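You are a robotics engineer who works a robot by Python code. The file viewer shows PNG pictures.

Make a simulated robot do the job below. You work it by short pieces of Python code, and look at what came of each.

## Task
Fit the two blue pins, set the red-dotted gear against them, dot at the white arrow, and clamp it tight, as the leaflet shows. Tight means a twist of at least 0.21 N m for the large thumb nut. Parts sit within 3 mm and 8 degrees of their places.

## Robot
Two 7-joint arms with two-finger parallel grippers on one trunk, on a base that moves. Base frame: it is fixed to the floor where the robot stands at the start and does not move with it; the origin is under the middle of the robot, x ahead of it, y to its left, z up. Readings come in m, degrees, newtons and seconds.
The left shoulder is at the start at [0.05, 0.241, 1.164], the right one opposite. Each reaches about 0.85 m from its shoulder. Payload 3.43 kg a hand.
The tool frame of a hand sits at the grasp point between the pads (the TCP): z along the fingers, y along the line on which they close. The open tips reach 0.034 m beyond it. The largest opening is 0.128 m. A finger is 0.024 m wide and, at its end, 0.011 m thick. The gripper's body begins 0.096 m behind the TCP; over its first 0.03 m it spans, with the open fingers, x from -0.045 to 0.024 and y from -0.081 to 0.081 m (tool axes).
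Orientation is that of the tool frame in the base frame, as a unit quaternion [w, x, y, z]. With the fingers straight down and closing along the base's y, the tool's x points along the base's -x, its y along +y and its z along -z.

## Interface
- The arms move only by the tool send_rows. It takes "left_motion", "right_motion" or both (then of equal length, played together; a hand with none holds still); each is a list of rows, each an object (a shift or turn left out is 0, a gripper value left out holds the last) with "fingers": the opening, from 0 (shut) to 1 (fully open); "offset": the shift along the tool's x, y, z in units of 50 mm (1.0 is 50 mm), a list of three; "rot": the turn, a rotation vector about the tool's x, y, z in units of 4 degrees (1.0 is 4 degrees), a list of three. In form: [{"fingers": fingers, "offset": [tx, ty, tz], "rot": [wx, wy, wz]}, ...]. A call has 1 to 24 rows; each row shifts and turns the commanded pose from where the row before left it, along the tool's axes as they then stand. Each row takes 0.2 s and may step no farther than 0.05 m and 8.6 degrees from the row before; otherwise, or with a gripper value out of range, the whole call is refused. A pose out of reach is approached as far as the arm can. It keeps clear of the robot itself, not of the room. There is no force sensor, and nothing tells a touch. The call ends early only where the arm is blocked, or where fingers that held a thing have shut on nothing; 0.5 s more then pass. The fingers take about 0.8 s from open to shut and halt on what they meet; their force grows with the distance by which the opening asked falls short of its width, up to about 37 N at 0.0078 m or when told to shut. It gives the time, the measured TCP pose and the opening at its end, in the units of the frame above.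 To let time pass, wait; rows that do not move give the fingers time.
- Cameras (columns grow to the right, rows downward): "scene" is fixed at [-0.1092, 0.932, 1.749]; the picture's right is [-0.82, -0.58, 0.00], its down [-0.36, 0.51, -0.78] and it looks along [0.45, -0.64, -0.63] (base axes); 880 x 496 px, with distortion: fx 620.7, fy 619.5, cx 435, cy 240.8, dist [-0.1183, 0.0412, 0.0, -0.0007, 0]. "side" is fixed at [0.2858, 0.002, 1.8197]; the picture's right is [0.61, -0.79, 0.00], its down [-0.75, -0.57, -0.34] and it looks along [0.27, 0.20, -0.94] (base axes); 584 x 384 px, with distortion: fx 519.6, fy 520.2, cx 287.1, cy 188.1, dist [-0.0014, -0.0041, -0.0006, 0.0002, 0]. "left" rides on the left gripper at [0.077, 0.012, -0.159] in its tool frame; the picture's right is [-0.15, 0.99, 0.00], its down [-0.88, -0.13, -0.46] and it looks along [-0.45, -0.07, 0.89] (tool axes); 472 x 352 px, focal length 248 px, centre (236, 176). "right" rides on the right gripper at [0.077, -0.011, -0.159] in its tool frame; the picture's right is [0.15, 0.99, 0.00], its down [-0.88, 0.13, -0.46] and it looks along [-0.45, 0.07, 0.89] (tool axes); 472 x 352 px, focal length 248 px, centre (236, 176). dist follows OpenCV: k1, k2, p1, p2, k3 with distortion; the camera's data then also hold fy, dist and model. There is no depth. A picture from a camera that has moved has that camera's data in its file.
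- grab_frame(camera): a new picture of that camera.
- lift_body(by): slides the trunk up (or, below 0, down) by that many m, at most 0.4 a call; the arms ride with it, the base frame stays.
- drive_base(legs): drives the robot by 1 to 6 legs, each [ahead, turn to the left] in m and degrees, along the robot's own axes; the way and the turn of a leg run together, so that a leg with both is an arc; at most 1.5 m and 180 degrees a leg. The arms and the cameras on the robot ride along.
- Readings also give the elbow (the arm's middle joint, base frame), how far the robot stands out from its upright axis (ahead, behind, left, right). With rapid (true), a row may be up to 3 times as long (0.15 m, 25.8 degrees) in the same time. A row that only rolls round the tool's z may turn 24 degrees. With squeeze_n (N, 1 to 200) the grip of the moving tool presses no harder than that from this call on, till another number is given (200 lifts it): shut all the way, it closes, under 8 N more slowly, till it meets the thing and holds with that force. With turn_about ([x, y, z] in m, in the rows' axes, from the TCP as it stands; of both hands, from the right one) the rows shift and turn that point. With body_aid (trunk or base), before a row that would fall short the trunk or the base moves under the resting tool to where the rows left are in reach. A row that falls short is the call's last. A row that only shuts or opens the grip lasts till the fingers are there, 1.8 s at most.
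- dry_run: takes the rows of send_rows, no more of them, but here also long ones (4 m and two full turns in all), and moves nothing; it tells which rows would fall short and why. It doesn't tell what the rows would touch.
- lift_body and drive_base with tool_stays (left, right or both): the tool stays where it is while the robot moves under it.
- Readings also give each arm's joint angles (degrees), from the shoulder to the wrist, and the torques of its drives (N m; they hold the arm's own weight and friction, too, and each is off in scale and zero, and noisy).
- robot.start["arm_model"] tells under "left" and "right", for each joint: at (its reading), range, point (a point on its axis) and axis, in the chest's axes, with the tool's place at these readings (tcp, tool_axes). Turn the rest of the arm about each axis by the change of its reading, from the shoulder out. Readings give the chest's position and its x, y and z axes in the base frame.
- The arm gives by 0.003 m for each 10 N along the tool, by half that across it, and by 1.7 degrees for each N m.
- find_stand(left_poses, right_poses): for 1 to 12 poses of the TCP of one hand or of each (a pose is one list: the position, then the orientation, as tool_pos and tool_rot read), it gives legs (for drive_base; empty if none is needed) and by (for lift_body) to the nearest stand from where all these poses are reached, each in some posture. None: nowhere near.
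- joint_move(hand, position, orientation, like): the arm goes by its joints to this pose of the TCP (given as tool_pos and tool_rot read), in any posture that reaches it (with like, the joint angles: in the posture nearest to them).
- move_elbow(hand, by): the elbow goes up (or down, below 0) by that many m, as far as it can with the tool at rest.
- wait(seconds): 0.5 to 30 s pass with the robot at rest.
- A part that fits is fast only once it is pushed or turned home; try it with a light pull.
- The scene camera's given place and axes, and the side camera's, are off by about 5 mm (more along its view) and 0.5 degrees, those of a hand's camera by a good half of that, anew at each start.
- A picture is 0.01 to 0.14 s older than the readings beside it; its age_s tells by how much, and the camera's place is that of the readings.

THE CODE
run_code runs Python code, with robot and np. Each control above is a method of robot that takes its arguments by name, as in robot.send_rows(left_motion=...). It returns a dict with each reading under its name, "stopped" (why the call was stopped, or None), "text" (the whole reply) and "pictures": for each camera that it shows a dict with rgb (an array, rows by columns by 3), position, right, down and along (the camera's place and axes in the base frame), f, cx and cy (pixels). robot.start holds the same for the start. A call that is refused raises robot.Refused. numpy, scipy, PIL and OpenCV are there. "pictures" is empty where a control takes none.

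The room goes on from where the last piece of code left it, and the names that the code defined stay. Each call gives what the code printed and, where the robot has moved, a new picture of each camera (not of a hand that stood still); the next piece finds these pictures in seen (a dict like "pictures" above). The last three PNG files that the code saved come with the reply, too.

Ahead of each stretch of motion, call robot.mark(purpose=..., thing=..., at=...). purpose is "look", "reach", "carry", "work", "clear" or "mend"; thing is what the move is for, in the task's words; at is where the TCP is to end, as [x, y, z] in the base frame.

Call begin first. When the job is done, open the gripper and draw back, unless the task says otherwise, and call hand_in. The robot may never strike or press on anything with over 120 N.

Request:
begin()

```text
The code runs in /workdir/runs/start0.
time: 0.0
left_tool_pos: [0.2948, 0.2277, 1.1908]
left_tool_rot: [0.0, -0.001, 1.0, 0.0]
left_gripper_width: 0.1279
left_joint angles: [-8.1, 135.1, 46.6, 115.5, -35.7, 93.9, -129.7]
left_joint torques: [5.33, 2.82, 4.91, -5.4, -0.05, 0.04, 0.07]
left_elbow: [0.0965, 0.4513, 1.3868]
right_tool_pos: [0.3023, -0.039, 1.2182]
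right_tool_rot: [0.0, 0.001, 1.0, 0.001]
right_gripper_width: 0.1278
right_joint angles: [118.5, 15.3, -65.0, 96.8, -55.3, 115.2, -84.2]
right_joint torques: [10.94, 1.37, 4.95, -2.67, 0.03, -0.08, -0.02]
right_elbow: [0.3122, -0.3035, 1.3151]
trunk travel left (down, up): [-0.335, 0.066]
robot x, y, heading: [-0.0021, 0.0011, -0.0]
stands out: [0.376, 0.28, 0.522, 0.369]
chest position: [0.0006, 0.0001, 1.1641]
chest axes: [[1.0, 0.0, 0.0], [0.0, 1.0, 0.0], [0.0, 0.0, 1.0]]
at 0 s; pictures: scene, right, left, side
```

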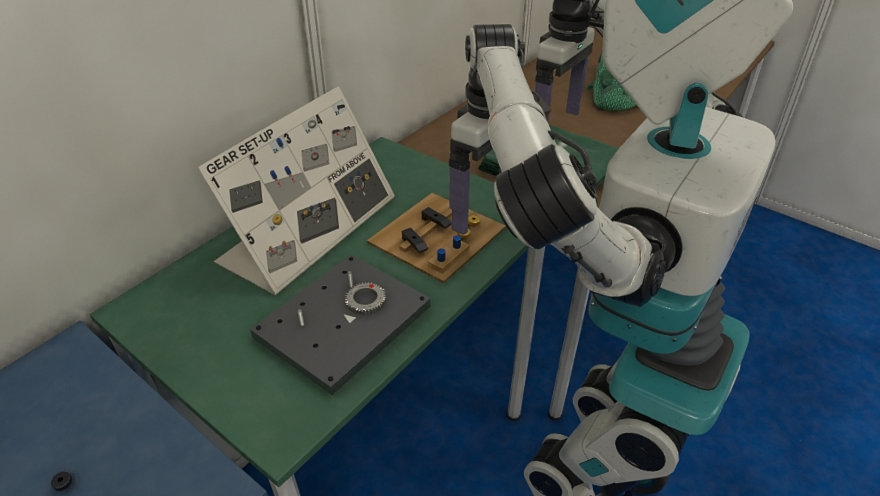

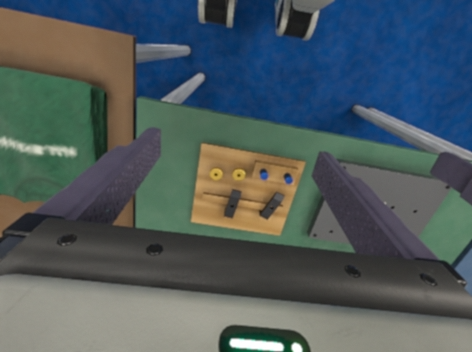

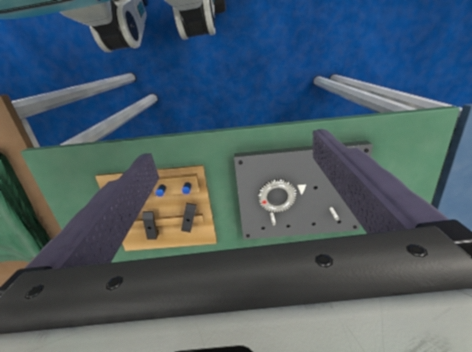

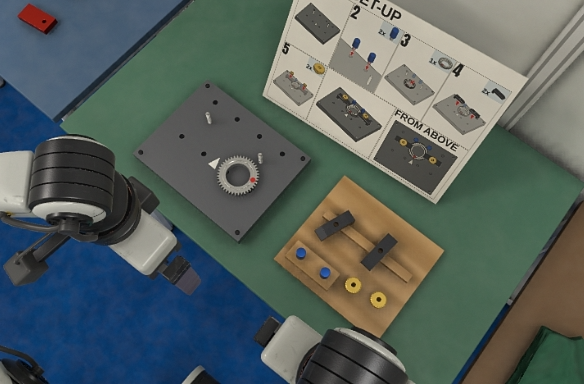

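```python
from PIL import Image
import cv2
print(robot.start.keys())
P=robot.start['pictures']
for k,v in P.items():
    print(k,{a:b for a,b in v.items() if a!='rgb'})
print(robot.start['arm_model'])
def crop(rgb,box,s,name):
    im=Image.fromarray(np.asarray(rgb).astype(np.uint8)).crop(box)
    im=im.resize((int(im.width*s),int(im.height*s)),Image.BICUBIC); im.save(name)
crop(P['side']['rgb'],(255,0,535,210),5,'a.png')
crop(P['scene']['rgb'],(190,80,400,300),5,'b.png')
crop(P['side']['rgb'],(125,70,455,345),4,'c.png')
```

```text
dict_keys(['stopped', 'text', 'time', 'left_tool_pos', 'left_tool_rot', 'left_gripper_width', 'left_joint angles', 'left_joint torques', 'left_elbow', 'right_tool_pos', 'right_tool_rot', 'right_gripper_width', 'right_joint angles', 'right_joint torques', 'right_elbow', 'trunk travel left (down, up)', 'robot x, y, heading', 'stands out', 'chest position', 'chest axes', 'pictures', 'arm_model'])
scene {'position': array([-0.1092,  0.932 ,  1.749 ]), 'right': array([-0.8166, -0.5773,  0.    ]), 'down': array([-0.3612,  0.511 , -0.78  ]), 'along': array([ 0.4503, -0.6369, -0.6257]), 'f': 620.7, 'cx': 435.0, 'cy': 240.8, 'fy': 619.5, 'dist': array([-0.1183,  0.0412,  0.    , -0.0007,  0.    ]), 'model': 'radial', 'age_s': 0.028}
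right {'position': array([ 0.2258, -0.0494,  1.3783]), 'right': array([-0.1469,  0.9892,  0.0027]), 'down': array([0.8804, 0.1294, 0.4561]), 'along': array([ 0.4508,  0.0694, -0.8899]), 'f': 248.1, 'cx': 236.0, 'cy': 176.0, 'age_s': 0.031}
left {'position': array([0.219 , 0.2395, 1.3501]), 'right': array([ 1.467e-01,  9.891e-01, -1.000e-04]), 'down': array([ 0.8805, -0.1305,  0.4557]), 'along': array([ 0.4508, -0.0669, -0.8901]), 'f': 248.1, 'cx': 236.0, 'cy': 176.0, 'age_s': 0.028}
side {'position': array([0.2858, 0.002 , 1.8197]), 'right': array([ 0.6073, -0.7944,  0.    ]), 'down': array([-0.7479, -0.5717, -0.3373]), 'along': array([ 0.268 ,  0.2049, -0.9414]), 'f': 519.6, 'cx': 287.1, 'cy': 188.1, 'fy': 520.2, 'dist': array([-0.0014, -0.0041, -0.0006,  0.0002,  0.    ]), 'model': 'radial', 'age_s': 0.019}
{'left': {'at': [-8.1, 135.11, 46.6, 115.49, -35.67, 93.93, -129.66], 'range': [[-66.0, 170.0], [-23.0, 147.0], [-147.0, 147.0], [2.0, 144.0], [-164.0, 164.0], [-115.0, 115.0], [-172.0, 172.0]], 'point': [[0.05, 0.1767, 0.0], [0.05, 0.2411, 0.0], [0.0593, 0.3068, 0.0652], [0.096, 0.4496, 0.2257], [0.1654, 0.3842, 0.2485], [0.2952, 0.2274, 0.2625], [0.2951, 0.2274, 0.2075]], 'axis': [[0.0, -1.0, 0.0], [0.99, 0.0, -0.1409], [-0.0998, -0.7057, -0.7014], [0.651, 0.4868, -0.5824], [-0.6363, 0.7683, -0.069], [0.7702, 0.6378, -0.0008], [0.0004, 0.0008, 1.0]], 'slides': [False, False, False, False, False, False, False], 'tcp': [0.2951, 0.2272, 0.0265], 'tool_axes': [[-1.0, 0.0006, 0.0004], [0.0006, 1.0, -0.0008], [-0.0004, -0.0008, -1.0]]}, 'right': {'at': [118.51, 15.27, -65.04, 96.84, -55.35, 115.16, -84.17], 'range': [[-66.0, 170.0], [-23.0, 147.0], [-147.0, 147.0], [2.0, 144.0], [-164.0, 164.0], [-115.0, 115.0], [-172.0, 172.0]], 'point': [[0.05, -0.1768, 0.0], [0.05, -0.2412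, 0.0], [0.1288, -0.2656, 0.0428], [0.3129, -0.3053, 0.1525], [0.3209, -0.2221, 0.2037], [0.302, -0.0385, 0.2907], [0.302, -0.0384, 0.2357]], 'axis': [[0.0, -1.0, 0.0], [0.4774, 0.0, -0.8787], [0.8477, -0.2634, 0.4605], [-0.5304, -0.4071, 0.7436], [-0.0927, 0.8997, 0.4265], [-0.9948, -0.1021, -0.0009], [0.0007, 0.0015, -1.0]], 'slides': [False, False, False, False, False, False, False], 'tcp': [0.3022, -0.0382, 0.0547], 'tool_axes': [[-1.0, -0.0005, -0.0007], [-0.0005, 1.0, 0.0015], [0.0007, 0.0015, -1.0]]}}
at 0 s; pictures: a.png, b.png, c.png
```

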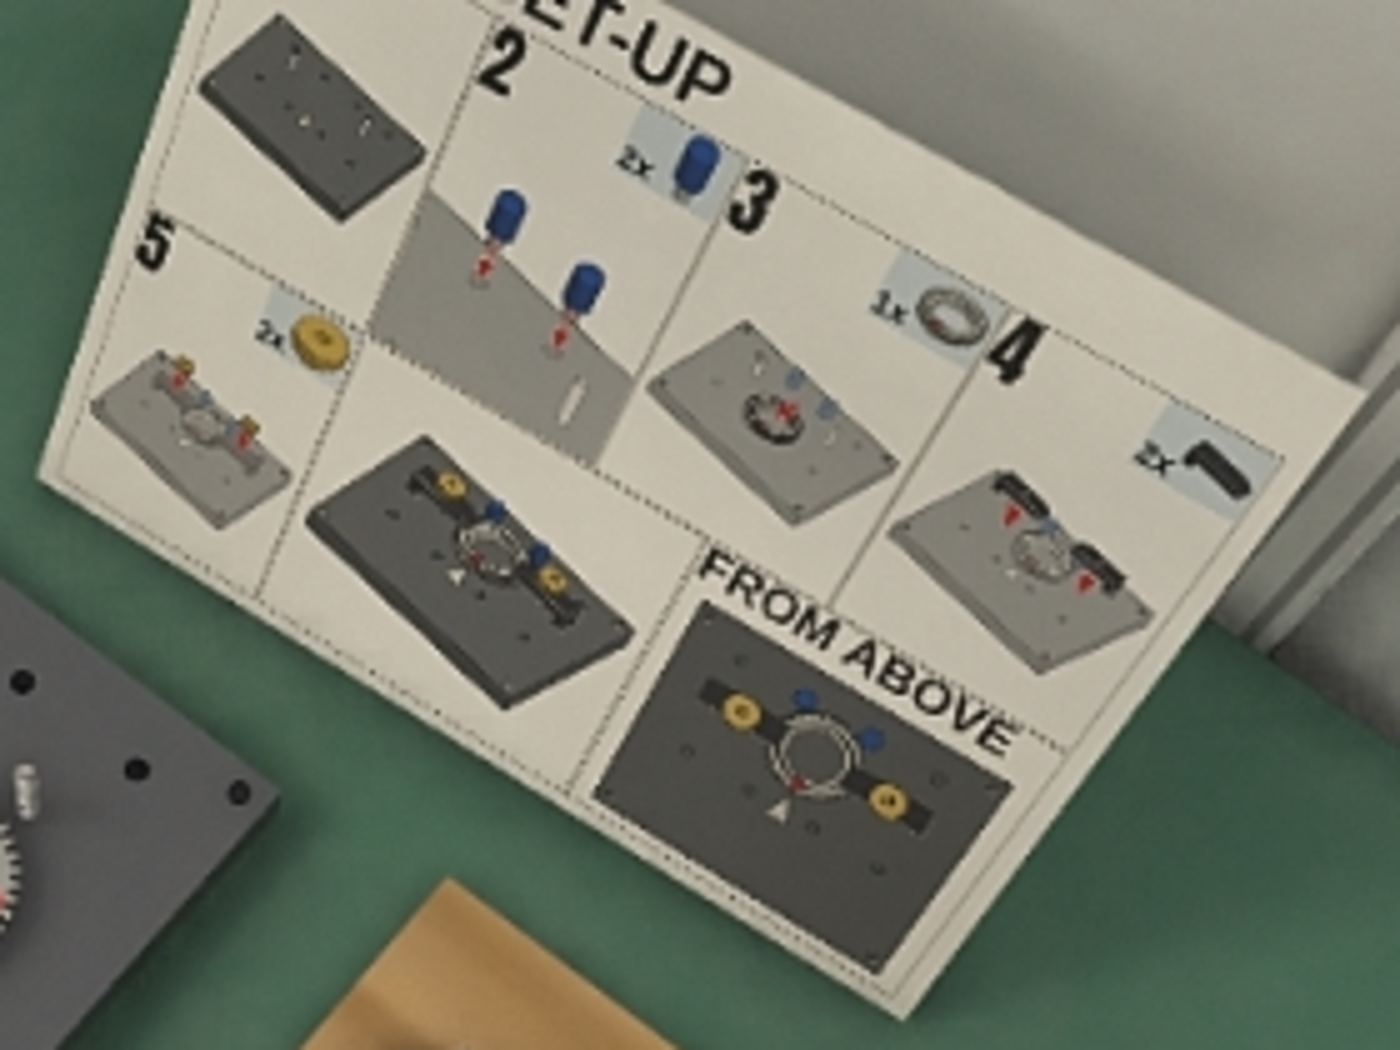

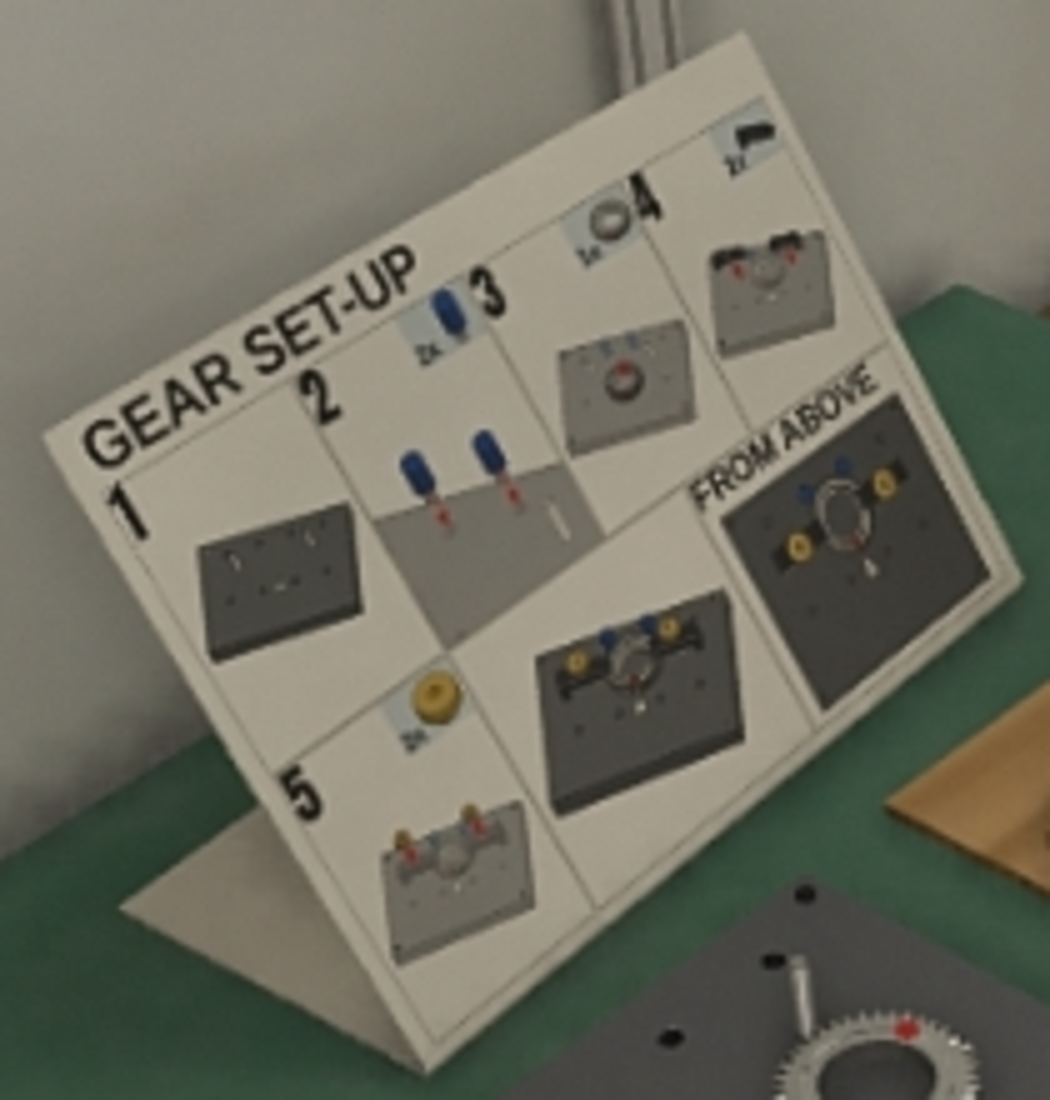

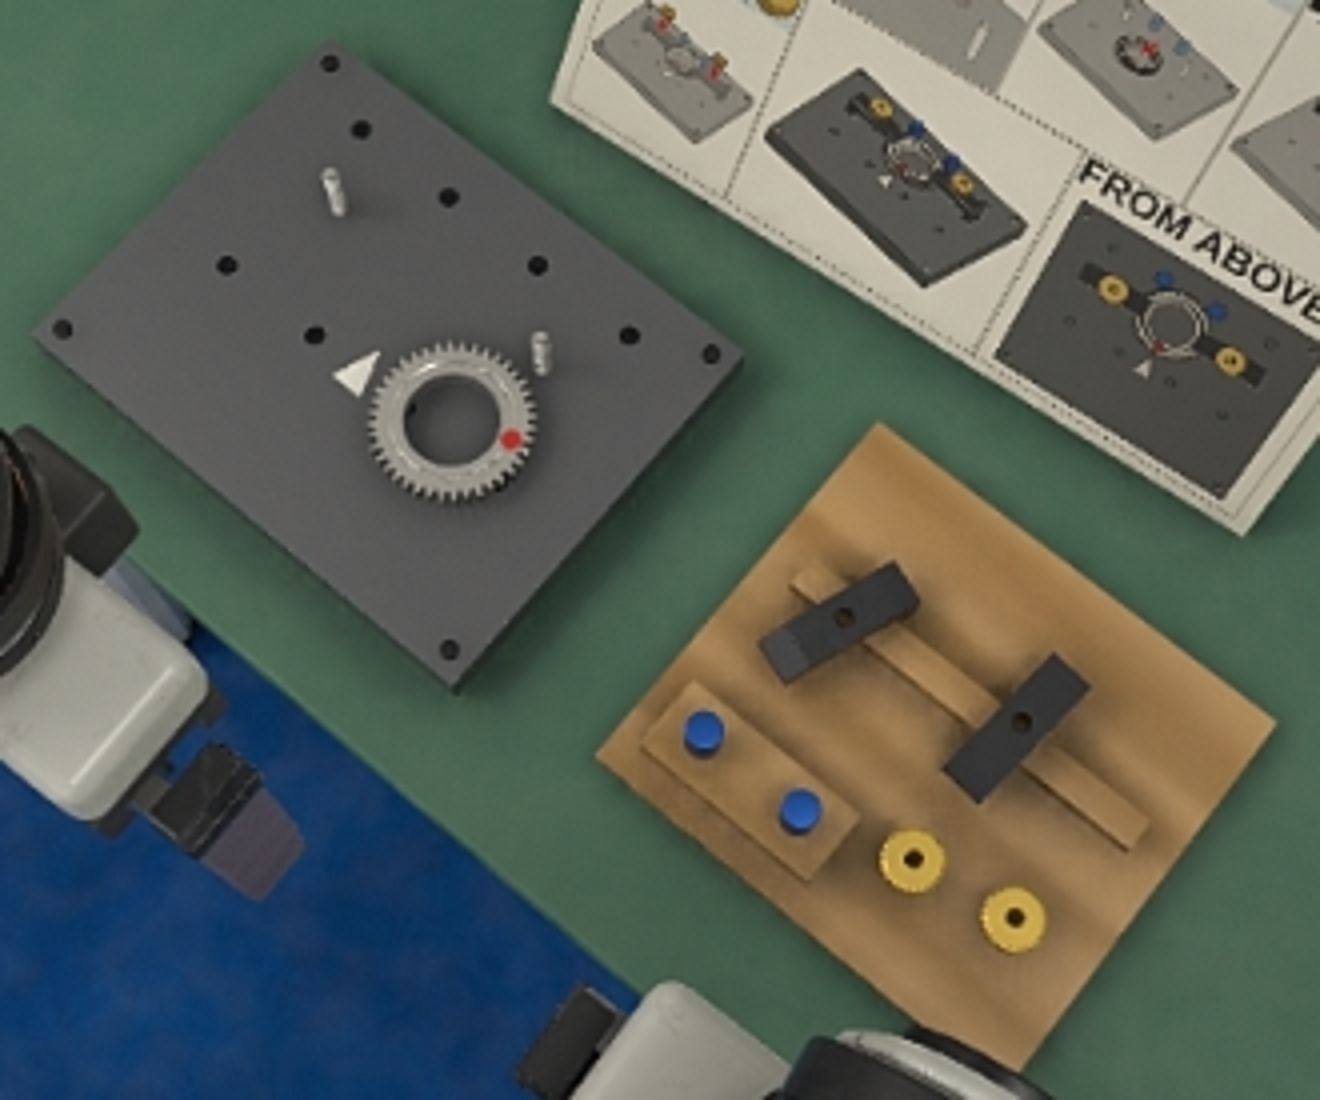

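```python
def grab(cam,n=1):
    acc=None
    for i in range(n):
        r=robot.grab_frame(camera=cam); p=r['pictures'][cam]
        acc=p['rgb'].astype(float) if acc is None else acc+p['rgb']
    q=dict(p); q['rgb']=acc/n
    return q
A={c:grab(c,4) for c in ['scene','side','left','right']}
crop(A['scene']['rgb'],(240,245,440,400),6,'a.png')
crop(A['scene']['rgb'],(360,185,510,290),8,'b.png')
crop(A['right']['rgb'],(180,130,320,250),8,'c.png')
print(robot.grab_frame(camera='side')['text'])
```

```text
taken
at 0 s; pictures: a.png, b.png, c.png
```

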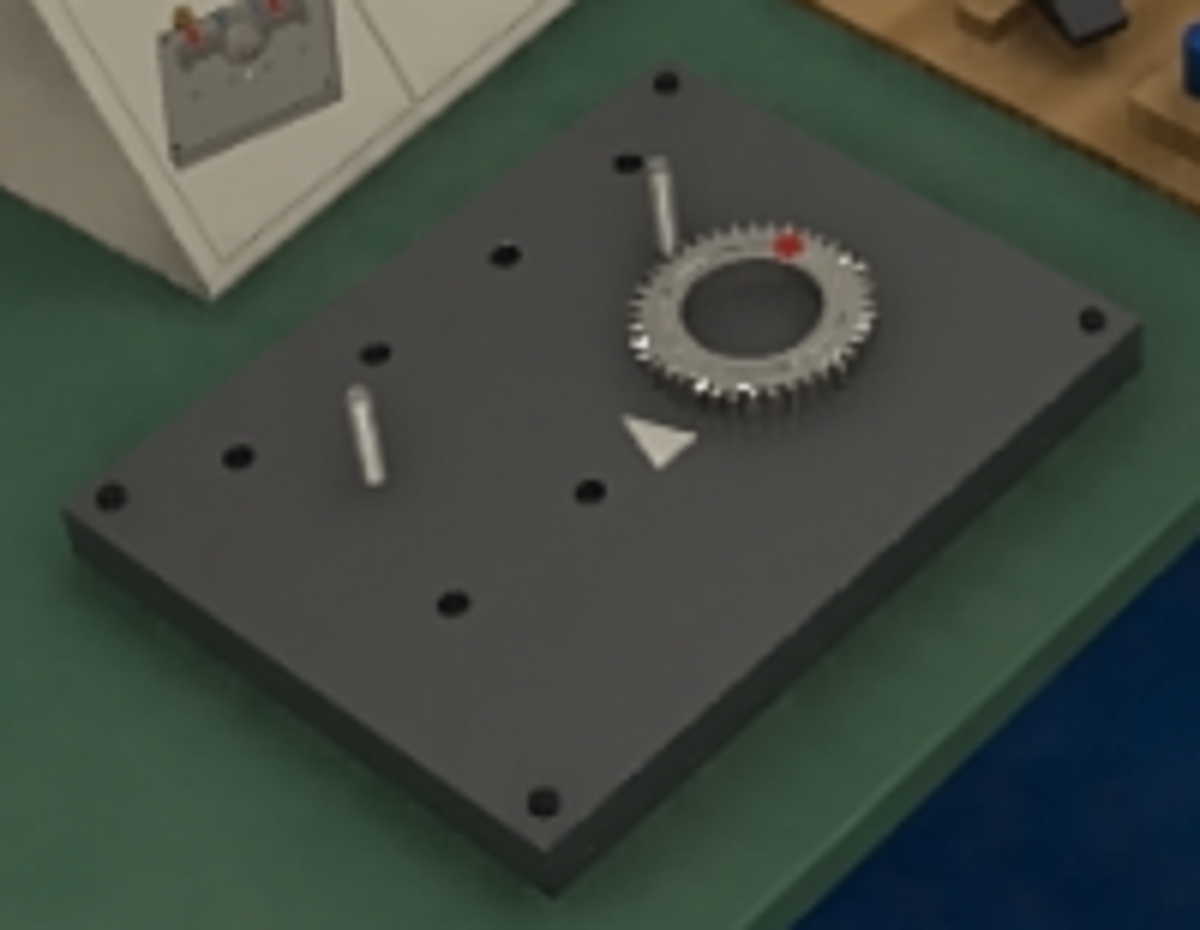

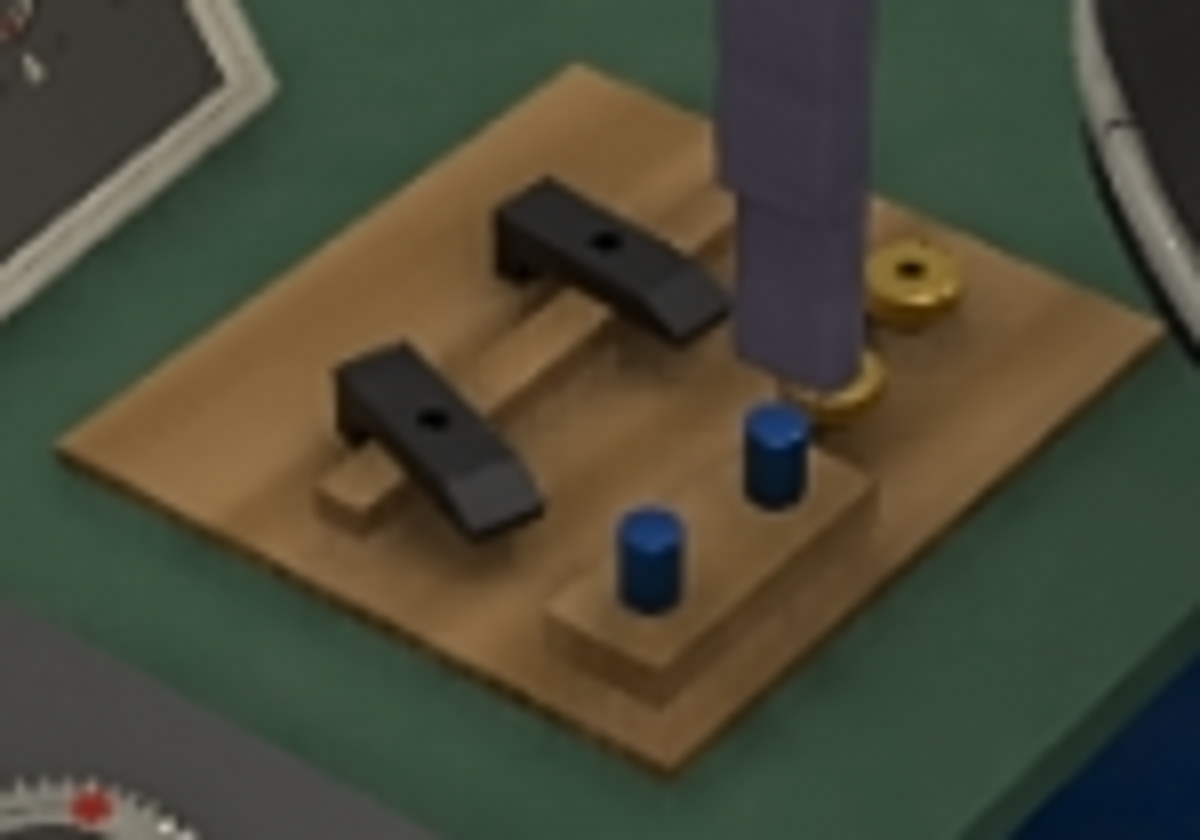

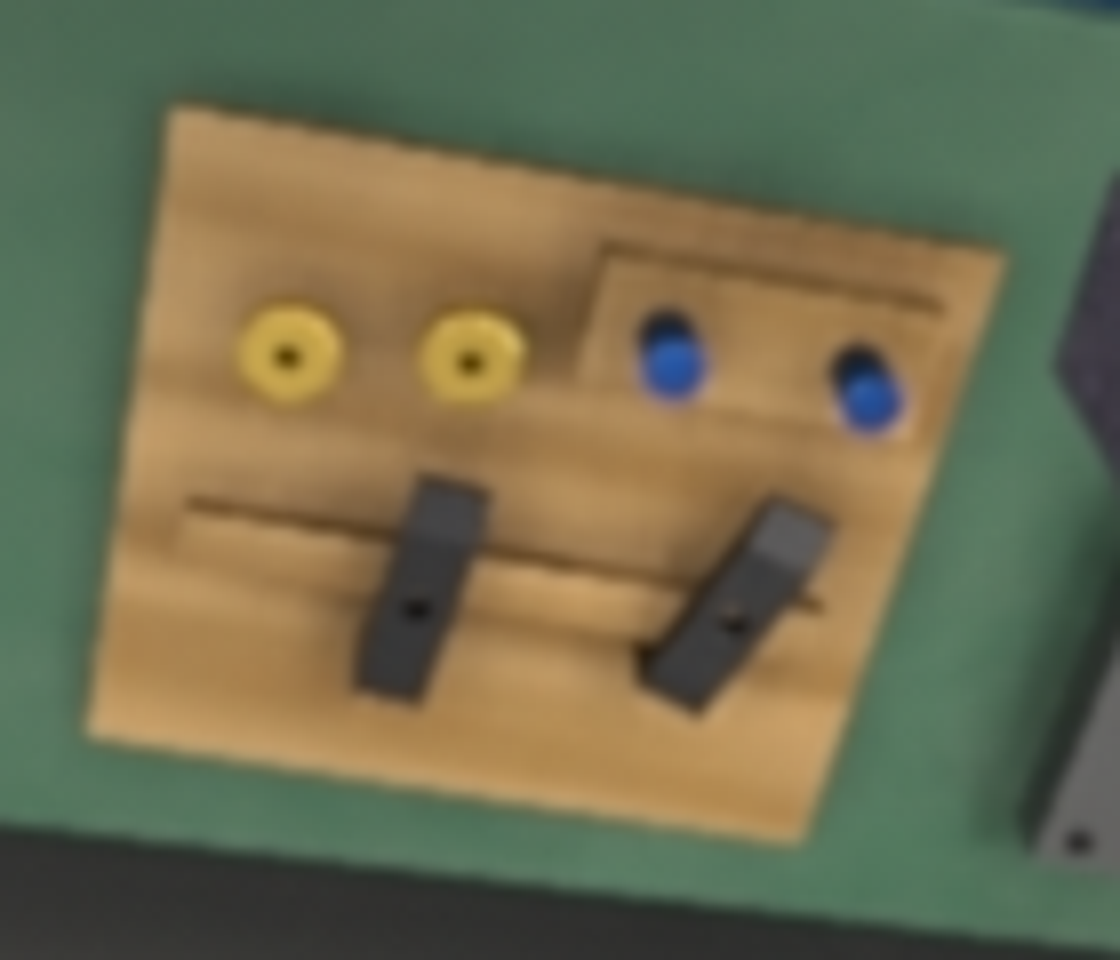

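```python
crop(A['left']['rgb'],(220,130,385,250),8,'a.png')
crop(A['left']['rgb'],(85,150,230,260),8,'b.png')
crop(A['right']['rgb'],(295,150,460,260),8,'c.png')
```

```text
at 0 s; pictures: a.png, b.png, c.png
```

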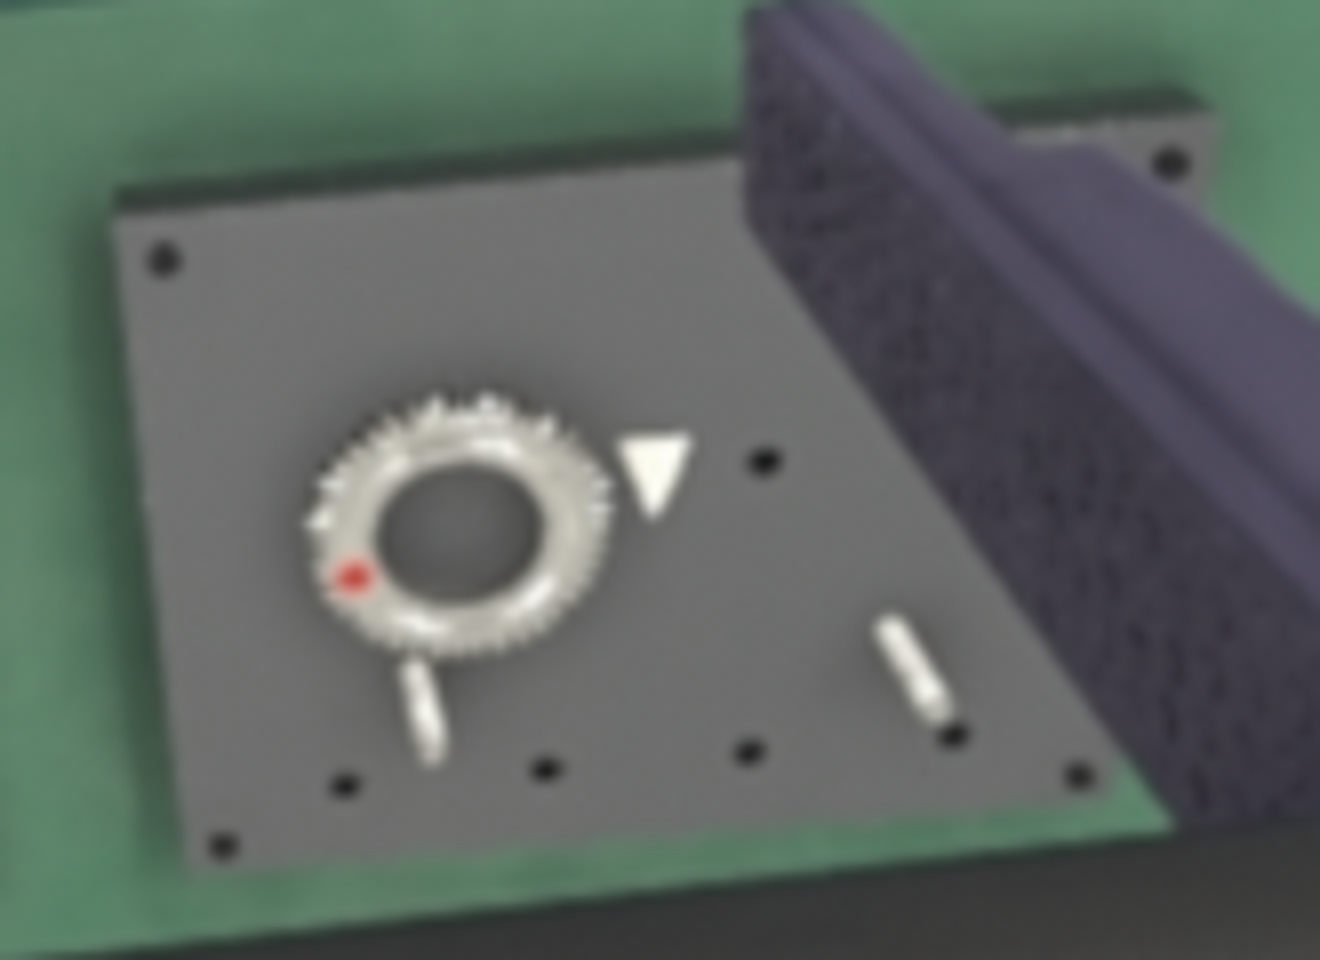

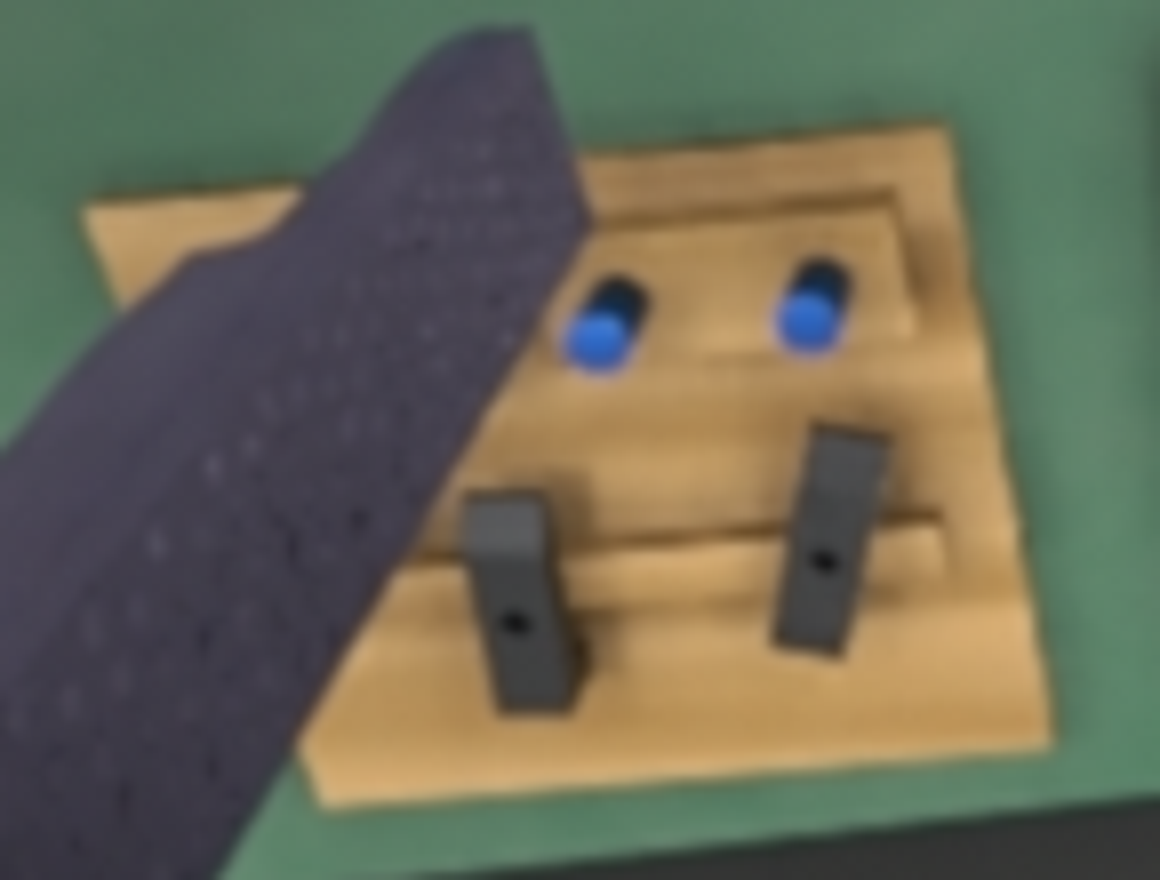

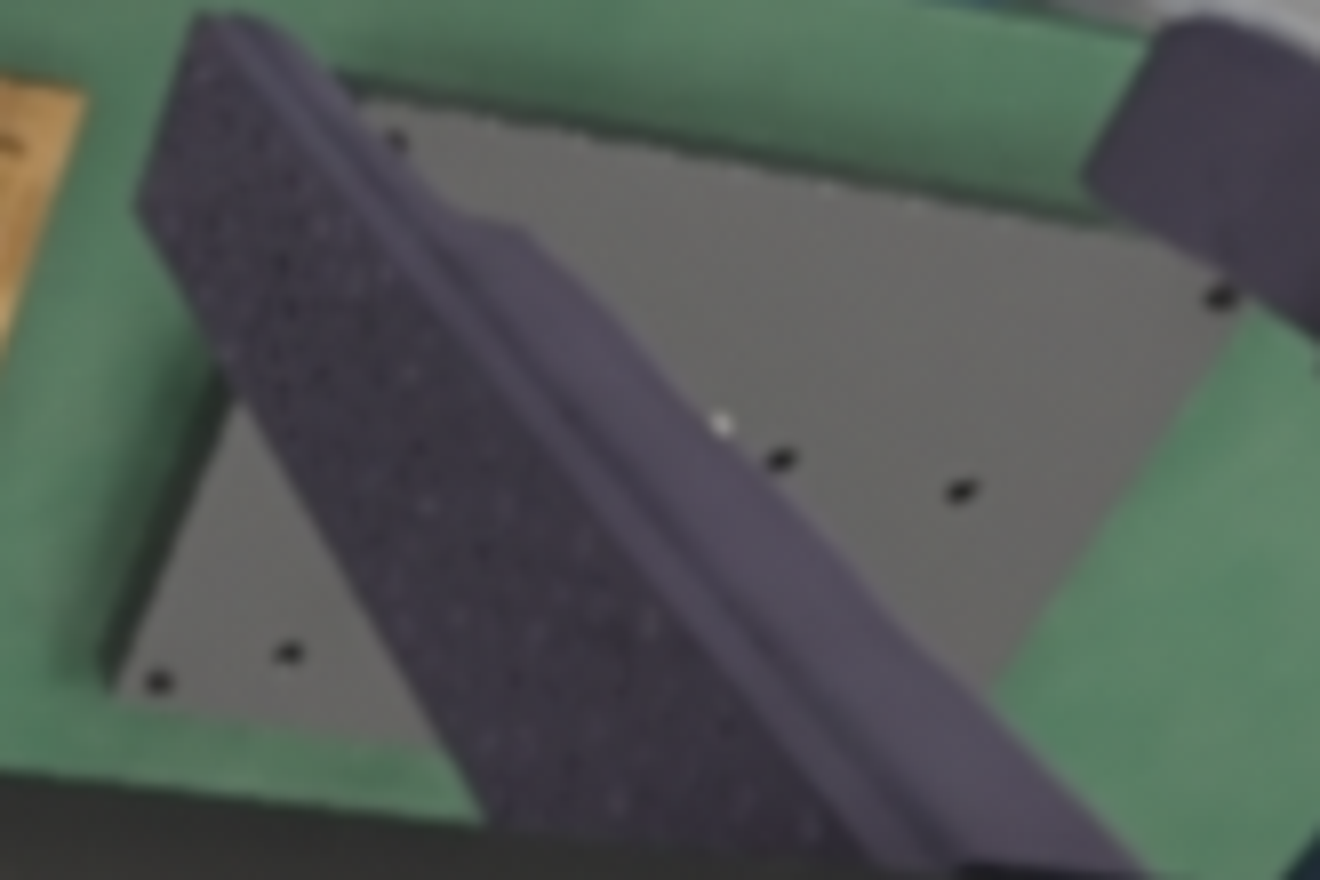

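```python
from scipy.spatial.transform import Rotation as Rot
from scipy.optimize import least_squares
np.set_printoptions(precision=4,suppress=True,linewidth=160)
def camR(p):
    M=np.array([p['right'],p['down'],p['along']]).T
    U,S,Vt=np.linalg.svd(M); return U@Vt
CORR={c:np.zeros(6) for c in ['scene','side','left','right']}
def campose(p,cam,corr=None):
    c=CORR[cam] if corr is None else corr
    R=camR(p); return np.array(p['position'])+R@c[:3], R@Rot.from_rotvec(c[3:]).as_matrix()
def proj(p,cam,X,corr=None):
    t,R=campose(p,cam,corr); X=np.asarray(X,float)
    q=(X-t)@R; x=q[...,0]/q[...,2]; y=q[...,1]/q[...,2]
    if 'dist' in p:
        k1,k2,p1,p2,k3=p['dist']; r2=x*x+y*y; d=1+k1*r2+k2*r2**2+k3*r2**3
        x,y=x*d+2*p1*x*y+p2*(r2+2*x*x), y*d+p1*(r2+2*y*y)+2*p2*x*y
    return np.stack([p['f']*x+p['cx'],p.get('fy',p['f'])*y+p['cy']],-1)
def ray(p,cam,uv):
    t,R=campose(p,cam)
    K=np.array([[p['f'],0,p['cx']],[0,p.get('fy',p['f']),p['cy']],[0,0,1.]])
    xy=cv2.undistortPoints(np.array([[uv]],float),K,np.array(p.get('dist',np.zeros(5)),float))[0,0]
    d=R@np.array([xy[0],xy[1],1]); return t,d/np.linalg.norm(d)
def onz(p,cam,uv,z):
    t,d=ray(p,cam,uv); return t+d*(z-t[2])/d[2]
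def darkc(rgb,uv,r=4.0):
    g=np.asarray(rgb,float).mean(2); u,v=uv
    for it in range(4):
        x0,y0=int(u-r-3),int(v-r-3); n=int(2*r+7)
        sub=g[y0:y0+n,x0:x0+n]; yy,xx=np.mgrid[y0:y0+n,x0:x0+n]+0.5
        d=np.hypot(xx-u,yy-v); bg=np.median(sub[(d>r)&(d<r+2)])
        w=np.clip(bg-sub-0.15*(bg-sub[d<r].min()),0,None)*(d<=r)
        u,v=(w*xx).sum()/w.sum(),(w*yy).sum()/w.sum()
    return np.array([u,v])
VIEWS={c+'0':(c,A[c]) for c in A}
OBS=[]
def add(view,org,s,pts,sig=0.4,dark=(),r=4.0):
    cam,p=VIEWS[view]
    for n,(u,v) in pts.items():
        uv=np.array([org[0]+u/s,org[1]+v/s]); sg=sig
        if n in dark:
            uv2=darkc(p['rgb'],uv,r)
            if np.linalg.norm(uv2-uv)>1: print('far',view,n,uv,uv2)
            else: uv=uv2; sg=0.15
        OBS.append((view,n,uv,sg))
D=['h1','h2','h3','h4','g1','g2','cFL','cFR','cNL','cNR']
add('side0',(125,70),4,dict(cFL=(330,63),h1=(361,129),h2=(449,197),h3=(538,265),h4=(629,335),cFR=(711,354),g1=(227,265),g2=(315,335),cNL=(62,329),cNR=(449,650),dot=(511,440),sA=(843,617),sB=(1022,722),n1=(913,859),n2=(1015,917),pA=(704,731),pB=(801,809),tFL=(879,422),tFR=(1277,721),tNL=(596,755),SLt=(331,176),SLb=(339,210),SRt=(541,339),SRb=(542,369),aT=(380,351),aL=(333,375),aR=(361,397)),dark=D+['n1','n2'])
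add('scene0',(240,245),6,dict(cFL=(111,497),h1=(238,457),h2=(375,353),h3=(505,256),h4=(628,163),cFR=(666,82),g1=(453,603),g2=(590,491),cNL=(543,802),cNR=(1092,320),dot=(789,245),SLt=(358,391),SLb=(375,480),SRt=(657,163),aT=(622,414),aL=(659,469),aR=(698,436)),dark=D)
add('scene0',(360,185),8,dict(sA=(432,418),sB=(606,241),n2=(911,269),pA=(651,528),pB=(777,424),tFL=(55,445),tFR=(578,63),tNL=(668,768),tNR=(1165,325)))
add('right0',(180,130),8,dict(n2=(288,356),n1=(470,362),pB=(675,374),pA=(871,405),sB=(416,609),sA=(736,625),tNR=(172,105),tNL=(1007,256),tFL=(803,845),tFR=(86,738)))
add('right0',(295,150),8,dict(cFR=(159,682),h4=(289,654),g2=(781,460),g1=(961,491),cNL=(1220,297)),dark=['h4','g1','cFR'],r=3)
add('left0',(220,130),8,dict(cNR=(164,259),cNL=(1170,163),cFR=(223,846),cFL=(1079,776),h4=(345,785),h3=(546,769),h2=(749,752),h1=(953,735),g2=(765,461),dot=(354,577),SRb=(413,667),SRt=(433,755),SLb=(888,627),SLt=(940,712),aT=(654,523),aL=(693,434),aR=(616,439)),dark=[d for d in D if d!='h1'],r=3)
add('left0',(85,150),8,dict(pA=(809,322),pB=(598,342),sA=(824,561),sB=(516,623),tNL=(948,124),tFL=(1054,748),tFR=(322,809),tNR=(82,208)))
def tri(rays):
    M=np.zeros((3,3)); b=np.zeros(3)
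    for t,d in rays:
        Q=np.eye(3)-np.outer(d,d); M+=Q; b+=Q@t
    return np.linalg.solve(M,b)
PT={}; VC={}
def BA(show=True):
    names=sorted({o[1] for o in OBS if sum(1 for q in OBS if q[1]==o[1])>1})
    cams=list(CORR); hv=[v for v in VIEWS if VIEWS[v][0] in('left','right') and any(o[0]==v for o in OBS)]
    X0=[tri([ray(VIEWS[o[0]][1],VIEWS[o[0]][0],o[2]) for o in OBS if o[1]==n]) for n in names]
    x0=np.concatenate([np.concatenate([CORR[c] for c in cams]),np.zeros(6*len(hv)),np.ravel(X0)])
    ob={v:[o for o in OBS if o[0]==v and o[1] in names] for v in VIEWS}
    ob={v:(np.array([names.index(o[1]) for o in l]),np.array([o[2] for o in l]),np.array([o[3] for o in l])) for v,l in ob.items() if l}
    k=24+6*len(hv)
    flat=[names.index(n) for n in ['h1','h2','h3','h4','g1','g2','g3','g4','aT','aL','aR','SLb','SRb'] if n in names]
    def res(x,full=False):
        C={c:x[6*i:6*i+6] for i,c in enumerate(cams)}; X=x[k:].reshape(-1,3); r=[]; det={}
        V={v:x[24+6*i:30+6*i] for i,v in enumerate(hv)}
        for v,(idx,uv,sg) in ob.items():
            cam,p=VIEWS[v]; e=proj(p,cam,X[idx],C[cam]+V.get(v,0))-uv; det[v]=(idx,e); r.append((e/sg[:,None]).ravel())
        for c in cams:
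            s=np.array([.003,.003,.005]+[np.radians(.35)]*3)*(1 if c in('scene','side') else .55); r.append(C[c]/s)
        for v in hv: r.append(V[v]/np.array([.0003]*3+[np.radians(.06)]*3))
        r.append((X[flat,2]-X[flat,2].mean())/0.0002)
        for a,b in(('SLt','SLb'),('SRt','SRb')):
            if a in names and b in names: r.append((X[names.index(a),:2]-X[names.index(b),:2])/0.0001)
        return det if full else np.concatenate(r)
    s=least_squares(res,x0,loss='soft_l1',f_scale=2,x_scale=0.001)
    cov=np.linalg.inv(s.jac.T@s.jac); sd=np.sqrt(np.diag(cov))
    for i,c in enumerate(cams): CORR[c]=s.x[6*i:6*i+6]
    for i,v in enumerate(hv): VC[v]=s.x[24+6*i:30+6*i]
    for i,n in enumerate(names): PT[n]=s.x[k+3*i:k+3+3*i]
    if show:
        for i,c in enumerate(cams): print(c,CORR[c][:3]*1000,np.degrees(CORR[c][3:]),'sd',sd[6*i:6*i+3]*1000)
        for i,n in enumerate(names): print(n,PT[n],(sd[k+3*i:k+3+3*i]*1000).round(1))
    for v,(idx,e) in res(s.x,True).items():
        print(v,'rms %.2f'%np.sqrt((e**2).mean()),[(names[i],q.round(1)) for i,q in zip(idx,e) if np.linalg.norm(q)>0.8], (np.r_[VC[v][:3]*1000,np.degrees(VC[v][3:])].round(2) if v in VC else ''))
BA()
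```

```text
scene [-0.1398  0.3463  7.7864] [-0.2948 -0.0326  0.0192] sd [2.35   2.4882 5.3552]
side [-0.2989  0.4782 -5.8065] [-0.1912  0.1998  0.1964] sd [2.3919 2.4215 2.9069]
left [ 1.5454 -0.6068  0.3702] [ 0.0943  0.204  -0.0418] sd [1.4652 1.3495 2.0174]
right [-1.0614  0.3068 -0.9111] [-0.0888 -0.083  -0.013 ] sd [1.5574 1.4104 1.952 ]
SLb [0.5696 0.4104 0.8803] [2.8 2.4 3.6]
SLt [0.5696 0.4104 0.9187] [2.8 2.4 3.4]
SRb [0.5638 0.2752 0.8804] [2.7 2.  3.6]
SRt [0.5638 0.2752 0.9186] [2.7 2.  3.5]
aL [0.4983 0.3555 0.8804] [2.5 2.2 3.6]
aR [0.4976 0.3365 0.8803] [2.5 2.1 3.6]
aT [0.5234 0.3447 0.8804] [2.6 2.2 3.6]
cFL [0.6306 0.4674 0.8815] [3.  2.7 3.6]
cFR [0.619  0.2134 0.8822] [3.  1.9 3.6]
cNL [0.4367 0.4765 0.881 ] [2.2 2.6 3.5]
cNR [0.4255 0.222  0.8811] [2.1 1.7 3.5]
dot [0.5218 0.2609 0.8929] [2.6 1.9 3.6]
g1 [0.5121 0.4352 0.8804] [2.5 2.4 3.5]
g2 [0.5093 0.3755 0.8804] [2.5 2.2 3.5]
h1 [0.6111 0.4305 0.8804] [3.  2.5 3.6]
h2 [0.6084 0.3708 0.8804] [2.9 2.3 3.6]
h3 [0.6057 0.3113 0.8804] [2.9 2.1 3.6]
h4 [0.6031 0.252  0.8804] [2.9 1.9 3.6]
n1 [ 0.4764 -0.0063  0.8813] [2.6 1.9 5.1]
n2 [ 0.482  -0.0574  0.8827] [2.5 2.1 4. ]
pA [0.4622 0.1019 0.9034] [2.3 1.7 3.5]
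pB [0.4597 0.0466 0.9041] [2.3 1.8 3.6]
sA [0.5473 0.0841 0.8899] [2.7 1.8 3.7]
sB [ 0.5561 -0.0103  0.8893] [2.9 2.  3.9]
tFL [0.6463 0.1306 0.8654] [3.3 1.9 4. ]
tFR [ 0.635  -0.106   0.8674] [3.5 2.5 4.2]
tNL [0.4297 0.1405 0.8636] [2.2 1.7 3.7]
tNR [ 0.4186 -0.0974  0.8654] [2.4 2.4 4.2]
scene0 rms 0.15 [] 
side0 rms 0.18 [] 
left0 rms 0.19 [] [ 0.05 -0.02  0.    0.01  0.02 -0.  ]
right0 rms 0.14 [] [-0.03  0.01 -0.01 -0.01 -0.01 -0.  ]
at 0 s; pictures: none, as the robot has not moved
```

```python
def ortho(p,cam,cx,cy,z,half=(0.1,0.1),res=0.0002,corr=None,grid=0.01,gain=1.0):
    # picture: up=+x, left=+y
    nx,ny=int(2*half[0]/res),int(2*half[1]/res)
    X=cx+half[0]-(np.arange(nx)+.5)*res; Y=cy+half[1]-(np.arange(ny)+.5)*res
    G=np.stack(list(np.meshgrid(X,Y,indexing='ij'))+[np.full((nx,ny),z)],-1)
    uv=(proj(p,cam,G,corr)-0.5).astype(np.float32)
    im=cv2.remap(np.asarray(p['rgb'],np.float32),uv[...,0],uv[...,1],cv2.INTER_CUBIC)
    im=np.clip(im*gain,0,255).astype(np.uint8).copy()
    if grid:
        for x in np.arange(np.ceil(X[-1]/grid),X[0]/grid)*grid:
            r=int((X[0]-x)/res); cv2.line(im,(0,r),(8,r),(255,255,0)); cv2.putText(im,'%d'%round(x*1000),(10,r+4),0,0.35,(255,255,0))
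        for y in np.arange(np.ceil(Y[-1]/grid),Y[0]/grid)*grid:
            c=int((Y[0]-y)/res); cv2.line(im,(c,0),(c,8),(255,255,0)); cv2.putText(im,'%d'%round(y*1000),(c-10,20),0,0.35,(255,255,0))
    return im
def sv(im,n): Image.fromarray(im).save(n)
S=grab('side',12)
sv(ortho(S,'side',0.53,0.345,0.8925,(0.12,0.15),0.00025,gain=1.3),'a.png')
sv(ortho(S,'side',0.52,0.02,0.889,(0.1,0.12),0.0002,gain=1.4),'b.png')
src=np.float32([[255+706/5,598/5],[255+1015/5,785/5],[255+880/5,975/5],[255+592/5,793/5]])-0.5
H=cv2.getPerspectiveTransform(src,np.float32([[40,40],[1160,40],[1160,920],[40,920]]))
sv(np.clip(cv2.warpPerspective(S['rgb'].astype(np.float32),H,(1200,960),flags=cv2.INTER_CUBIC)*1.6,0,255).astype(np.uint8),'c.png')
```

```text
at 0 s; pictures: a.png, b.png, c.png
```

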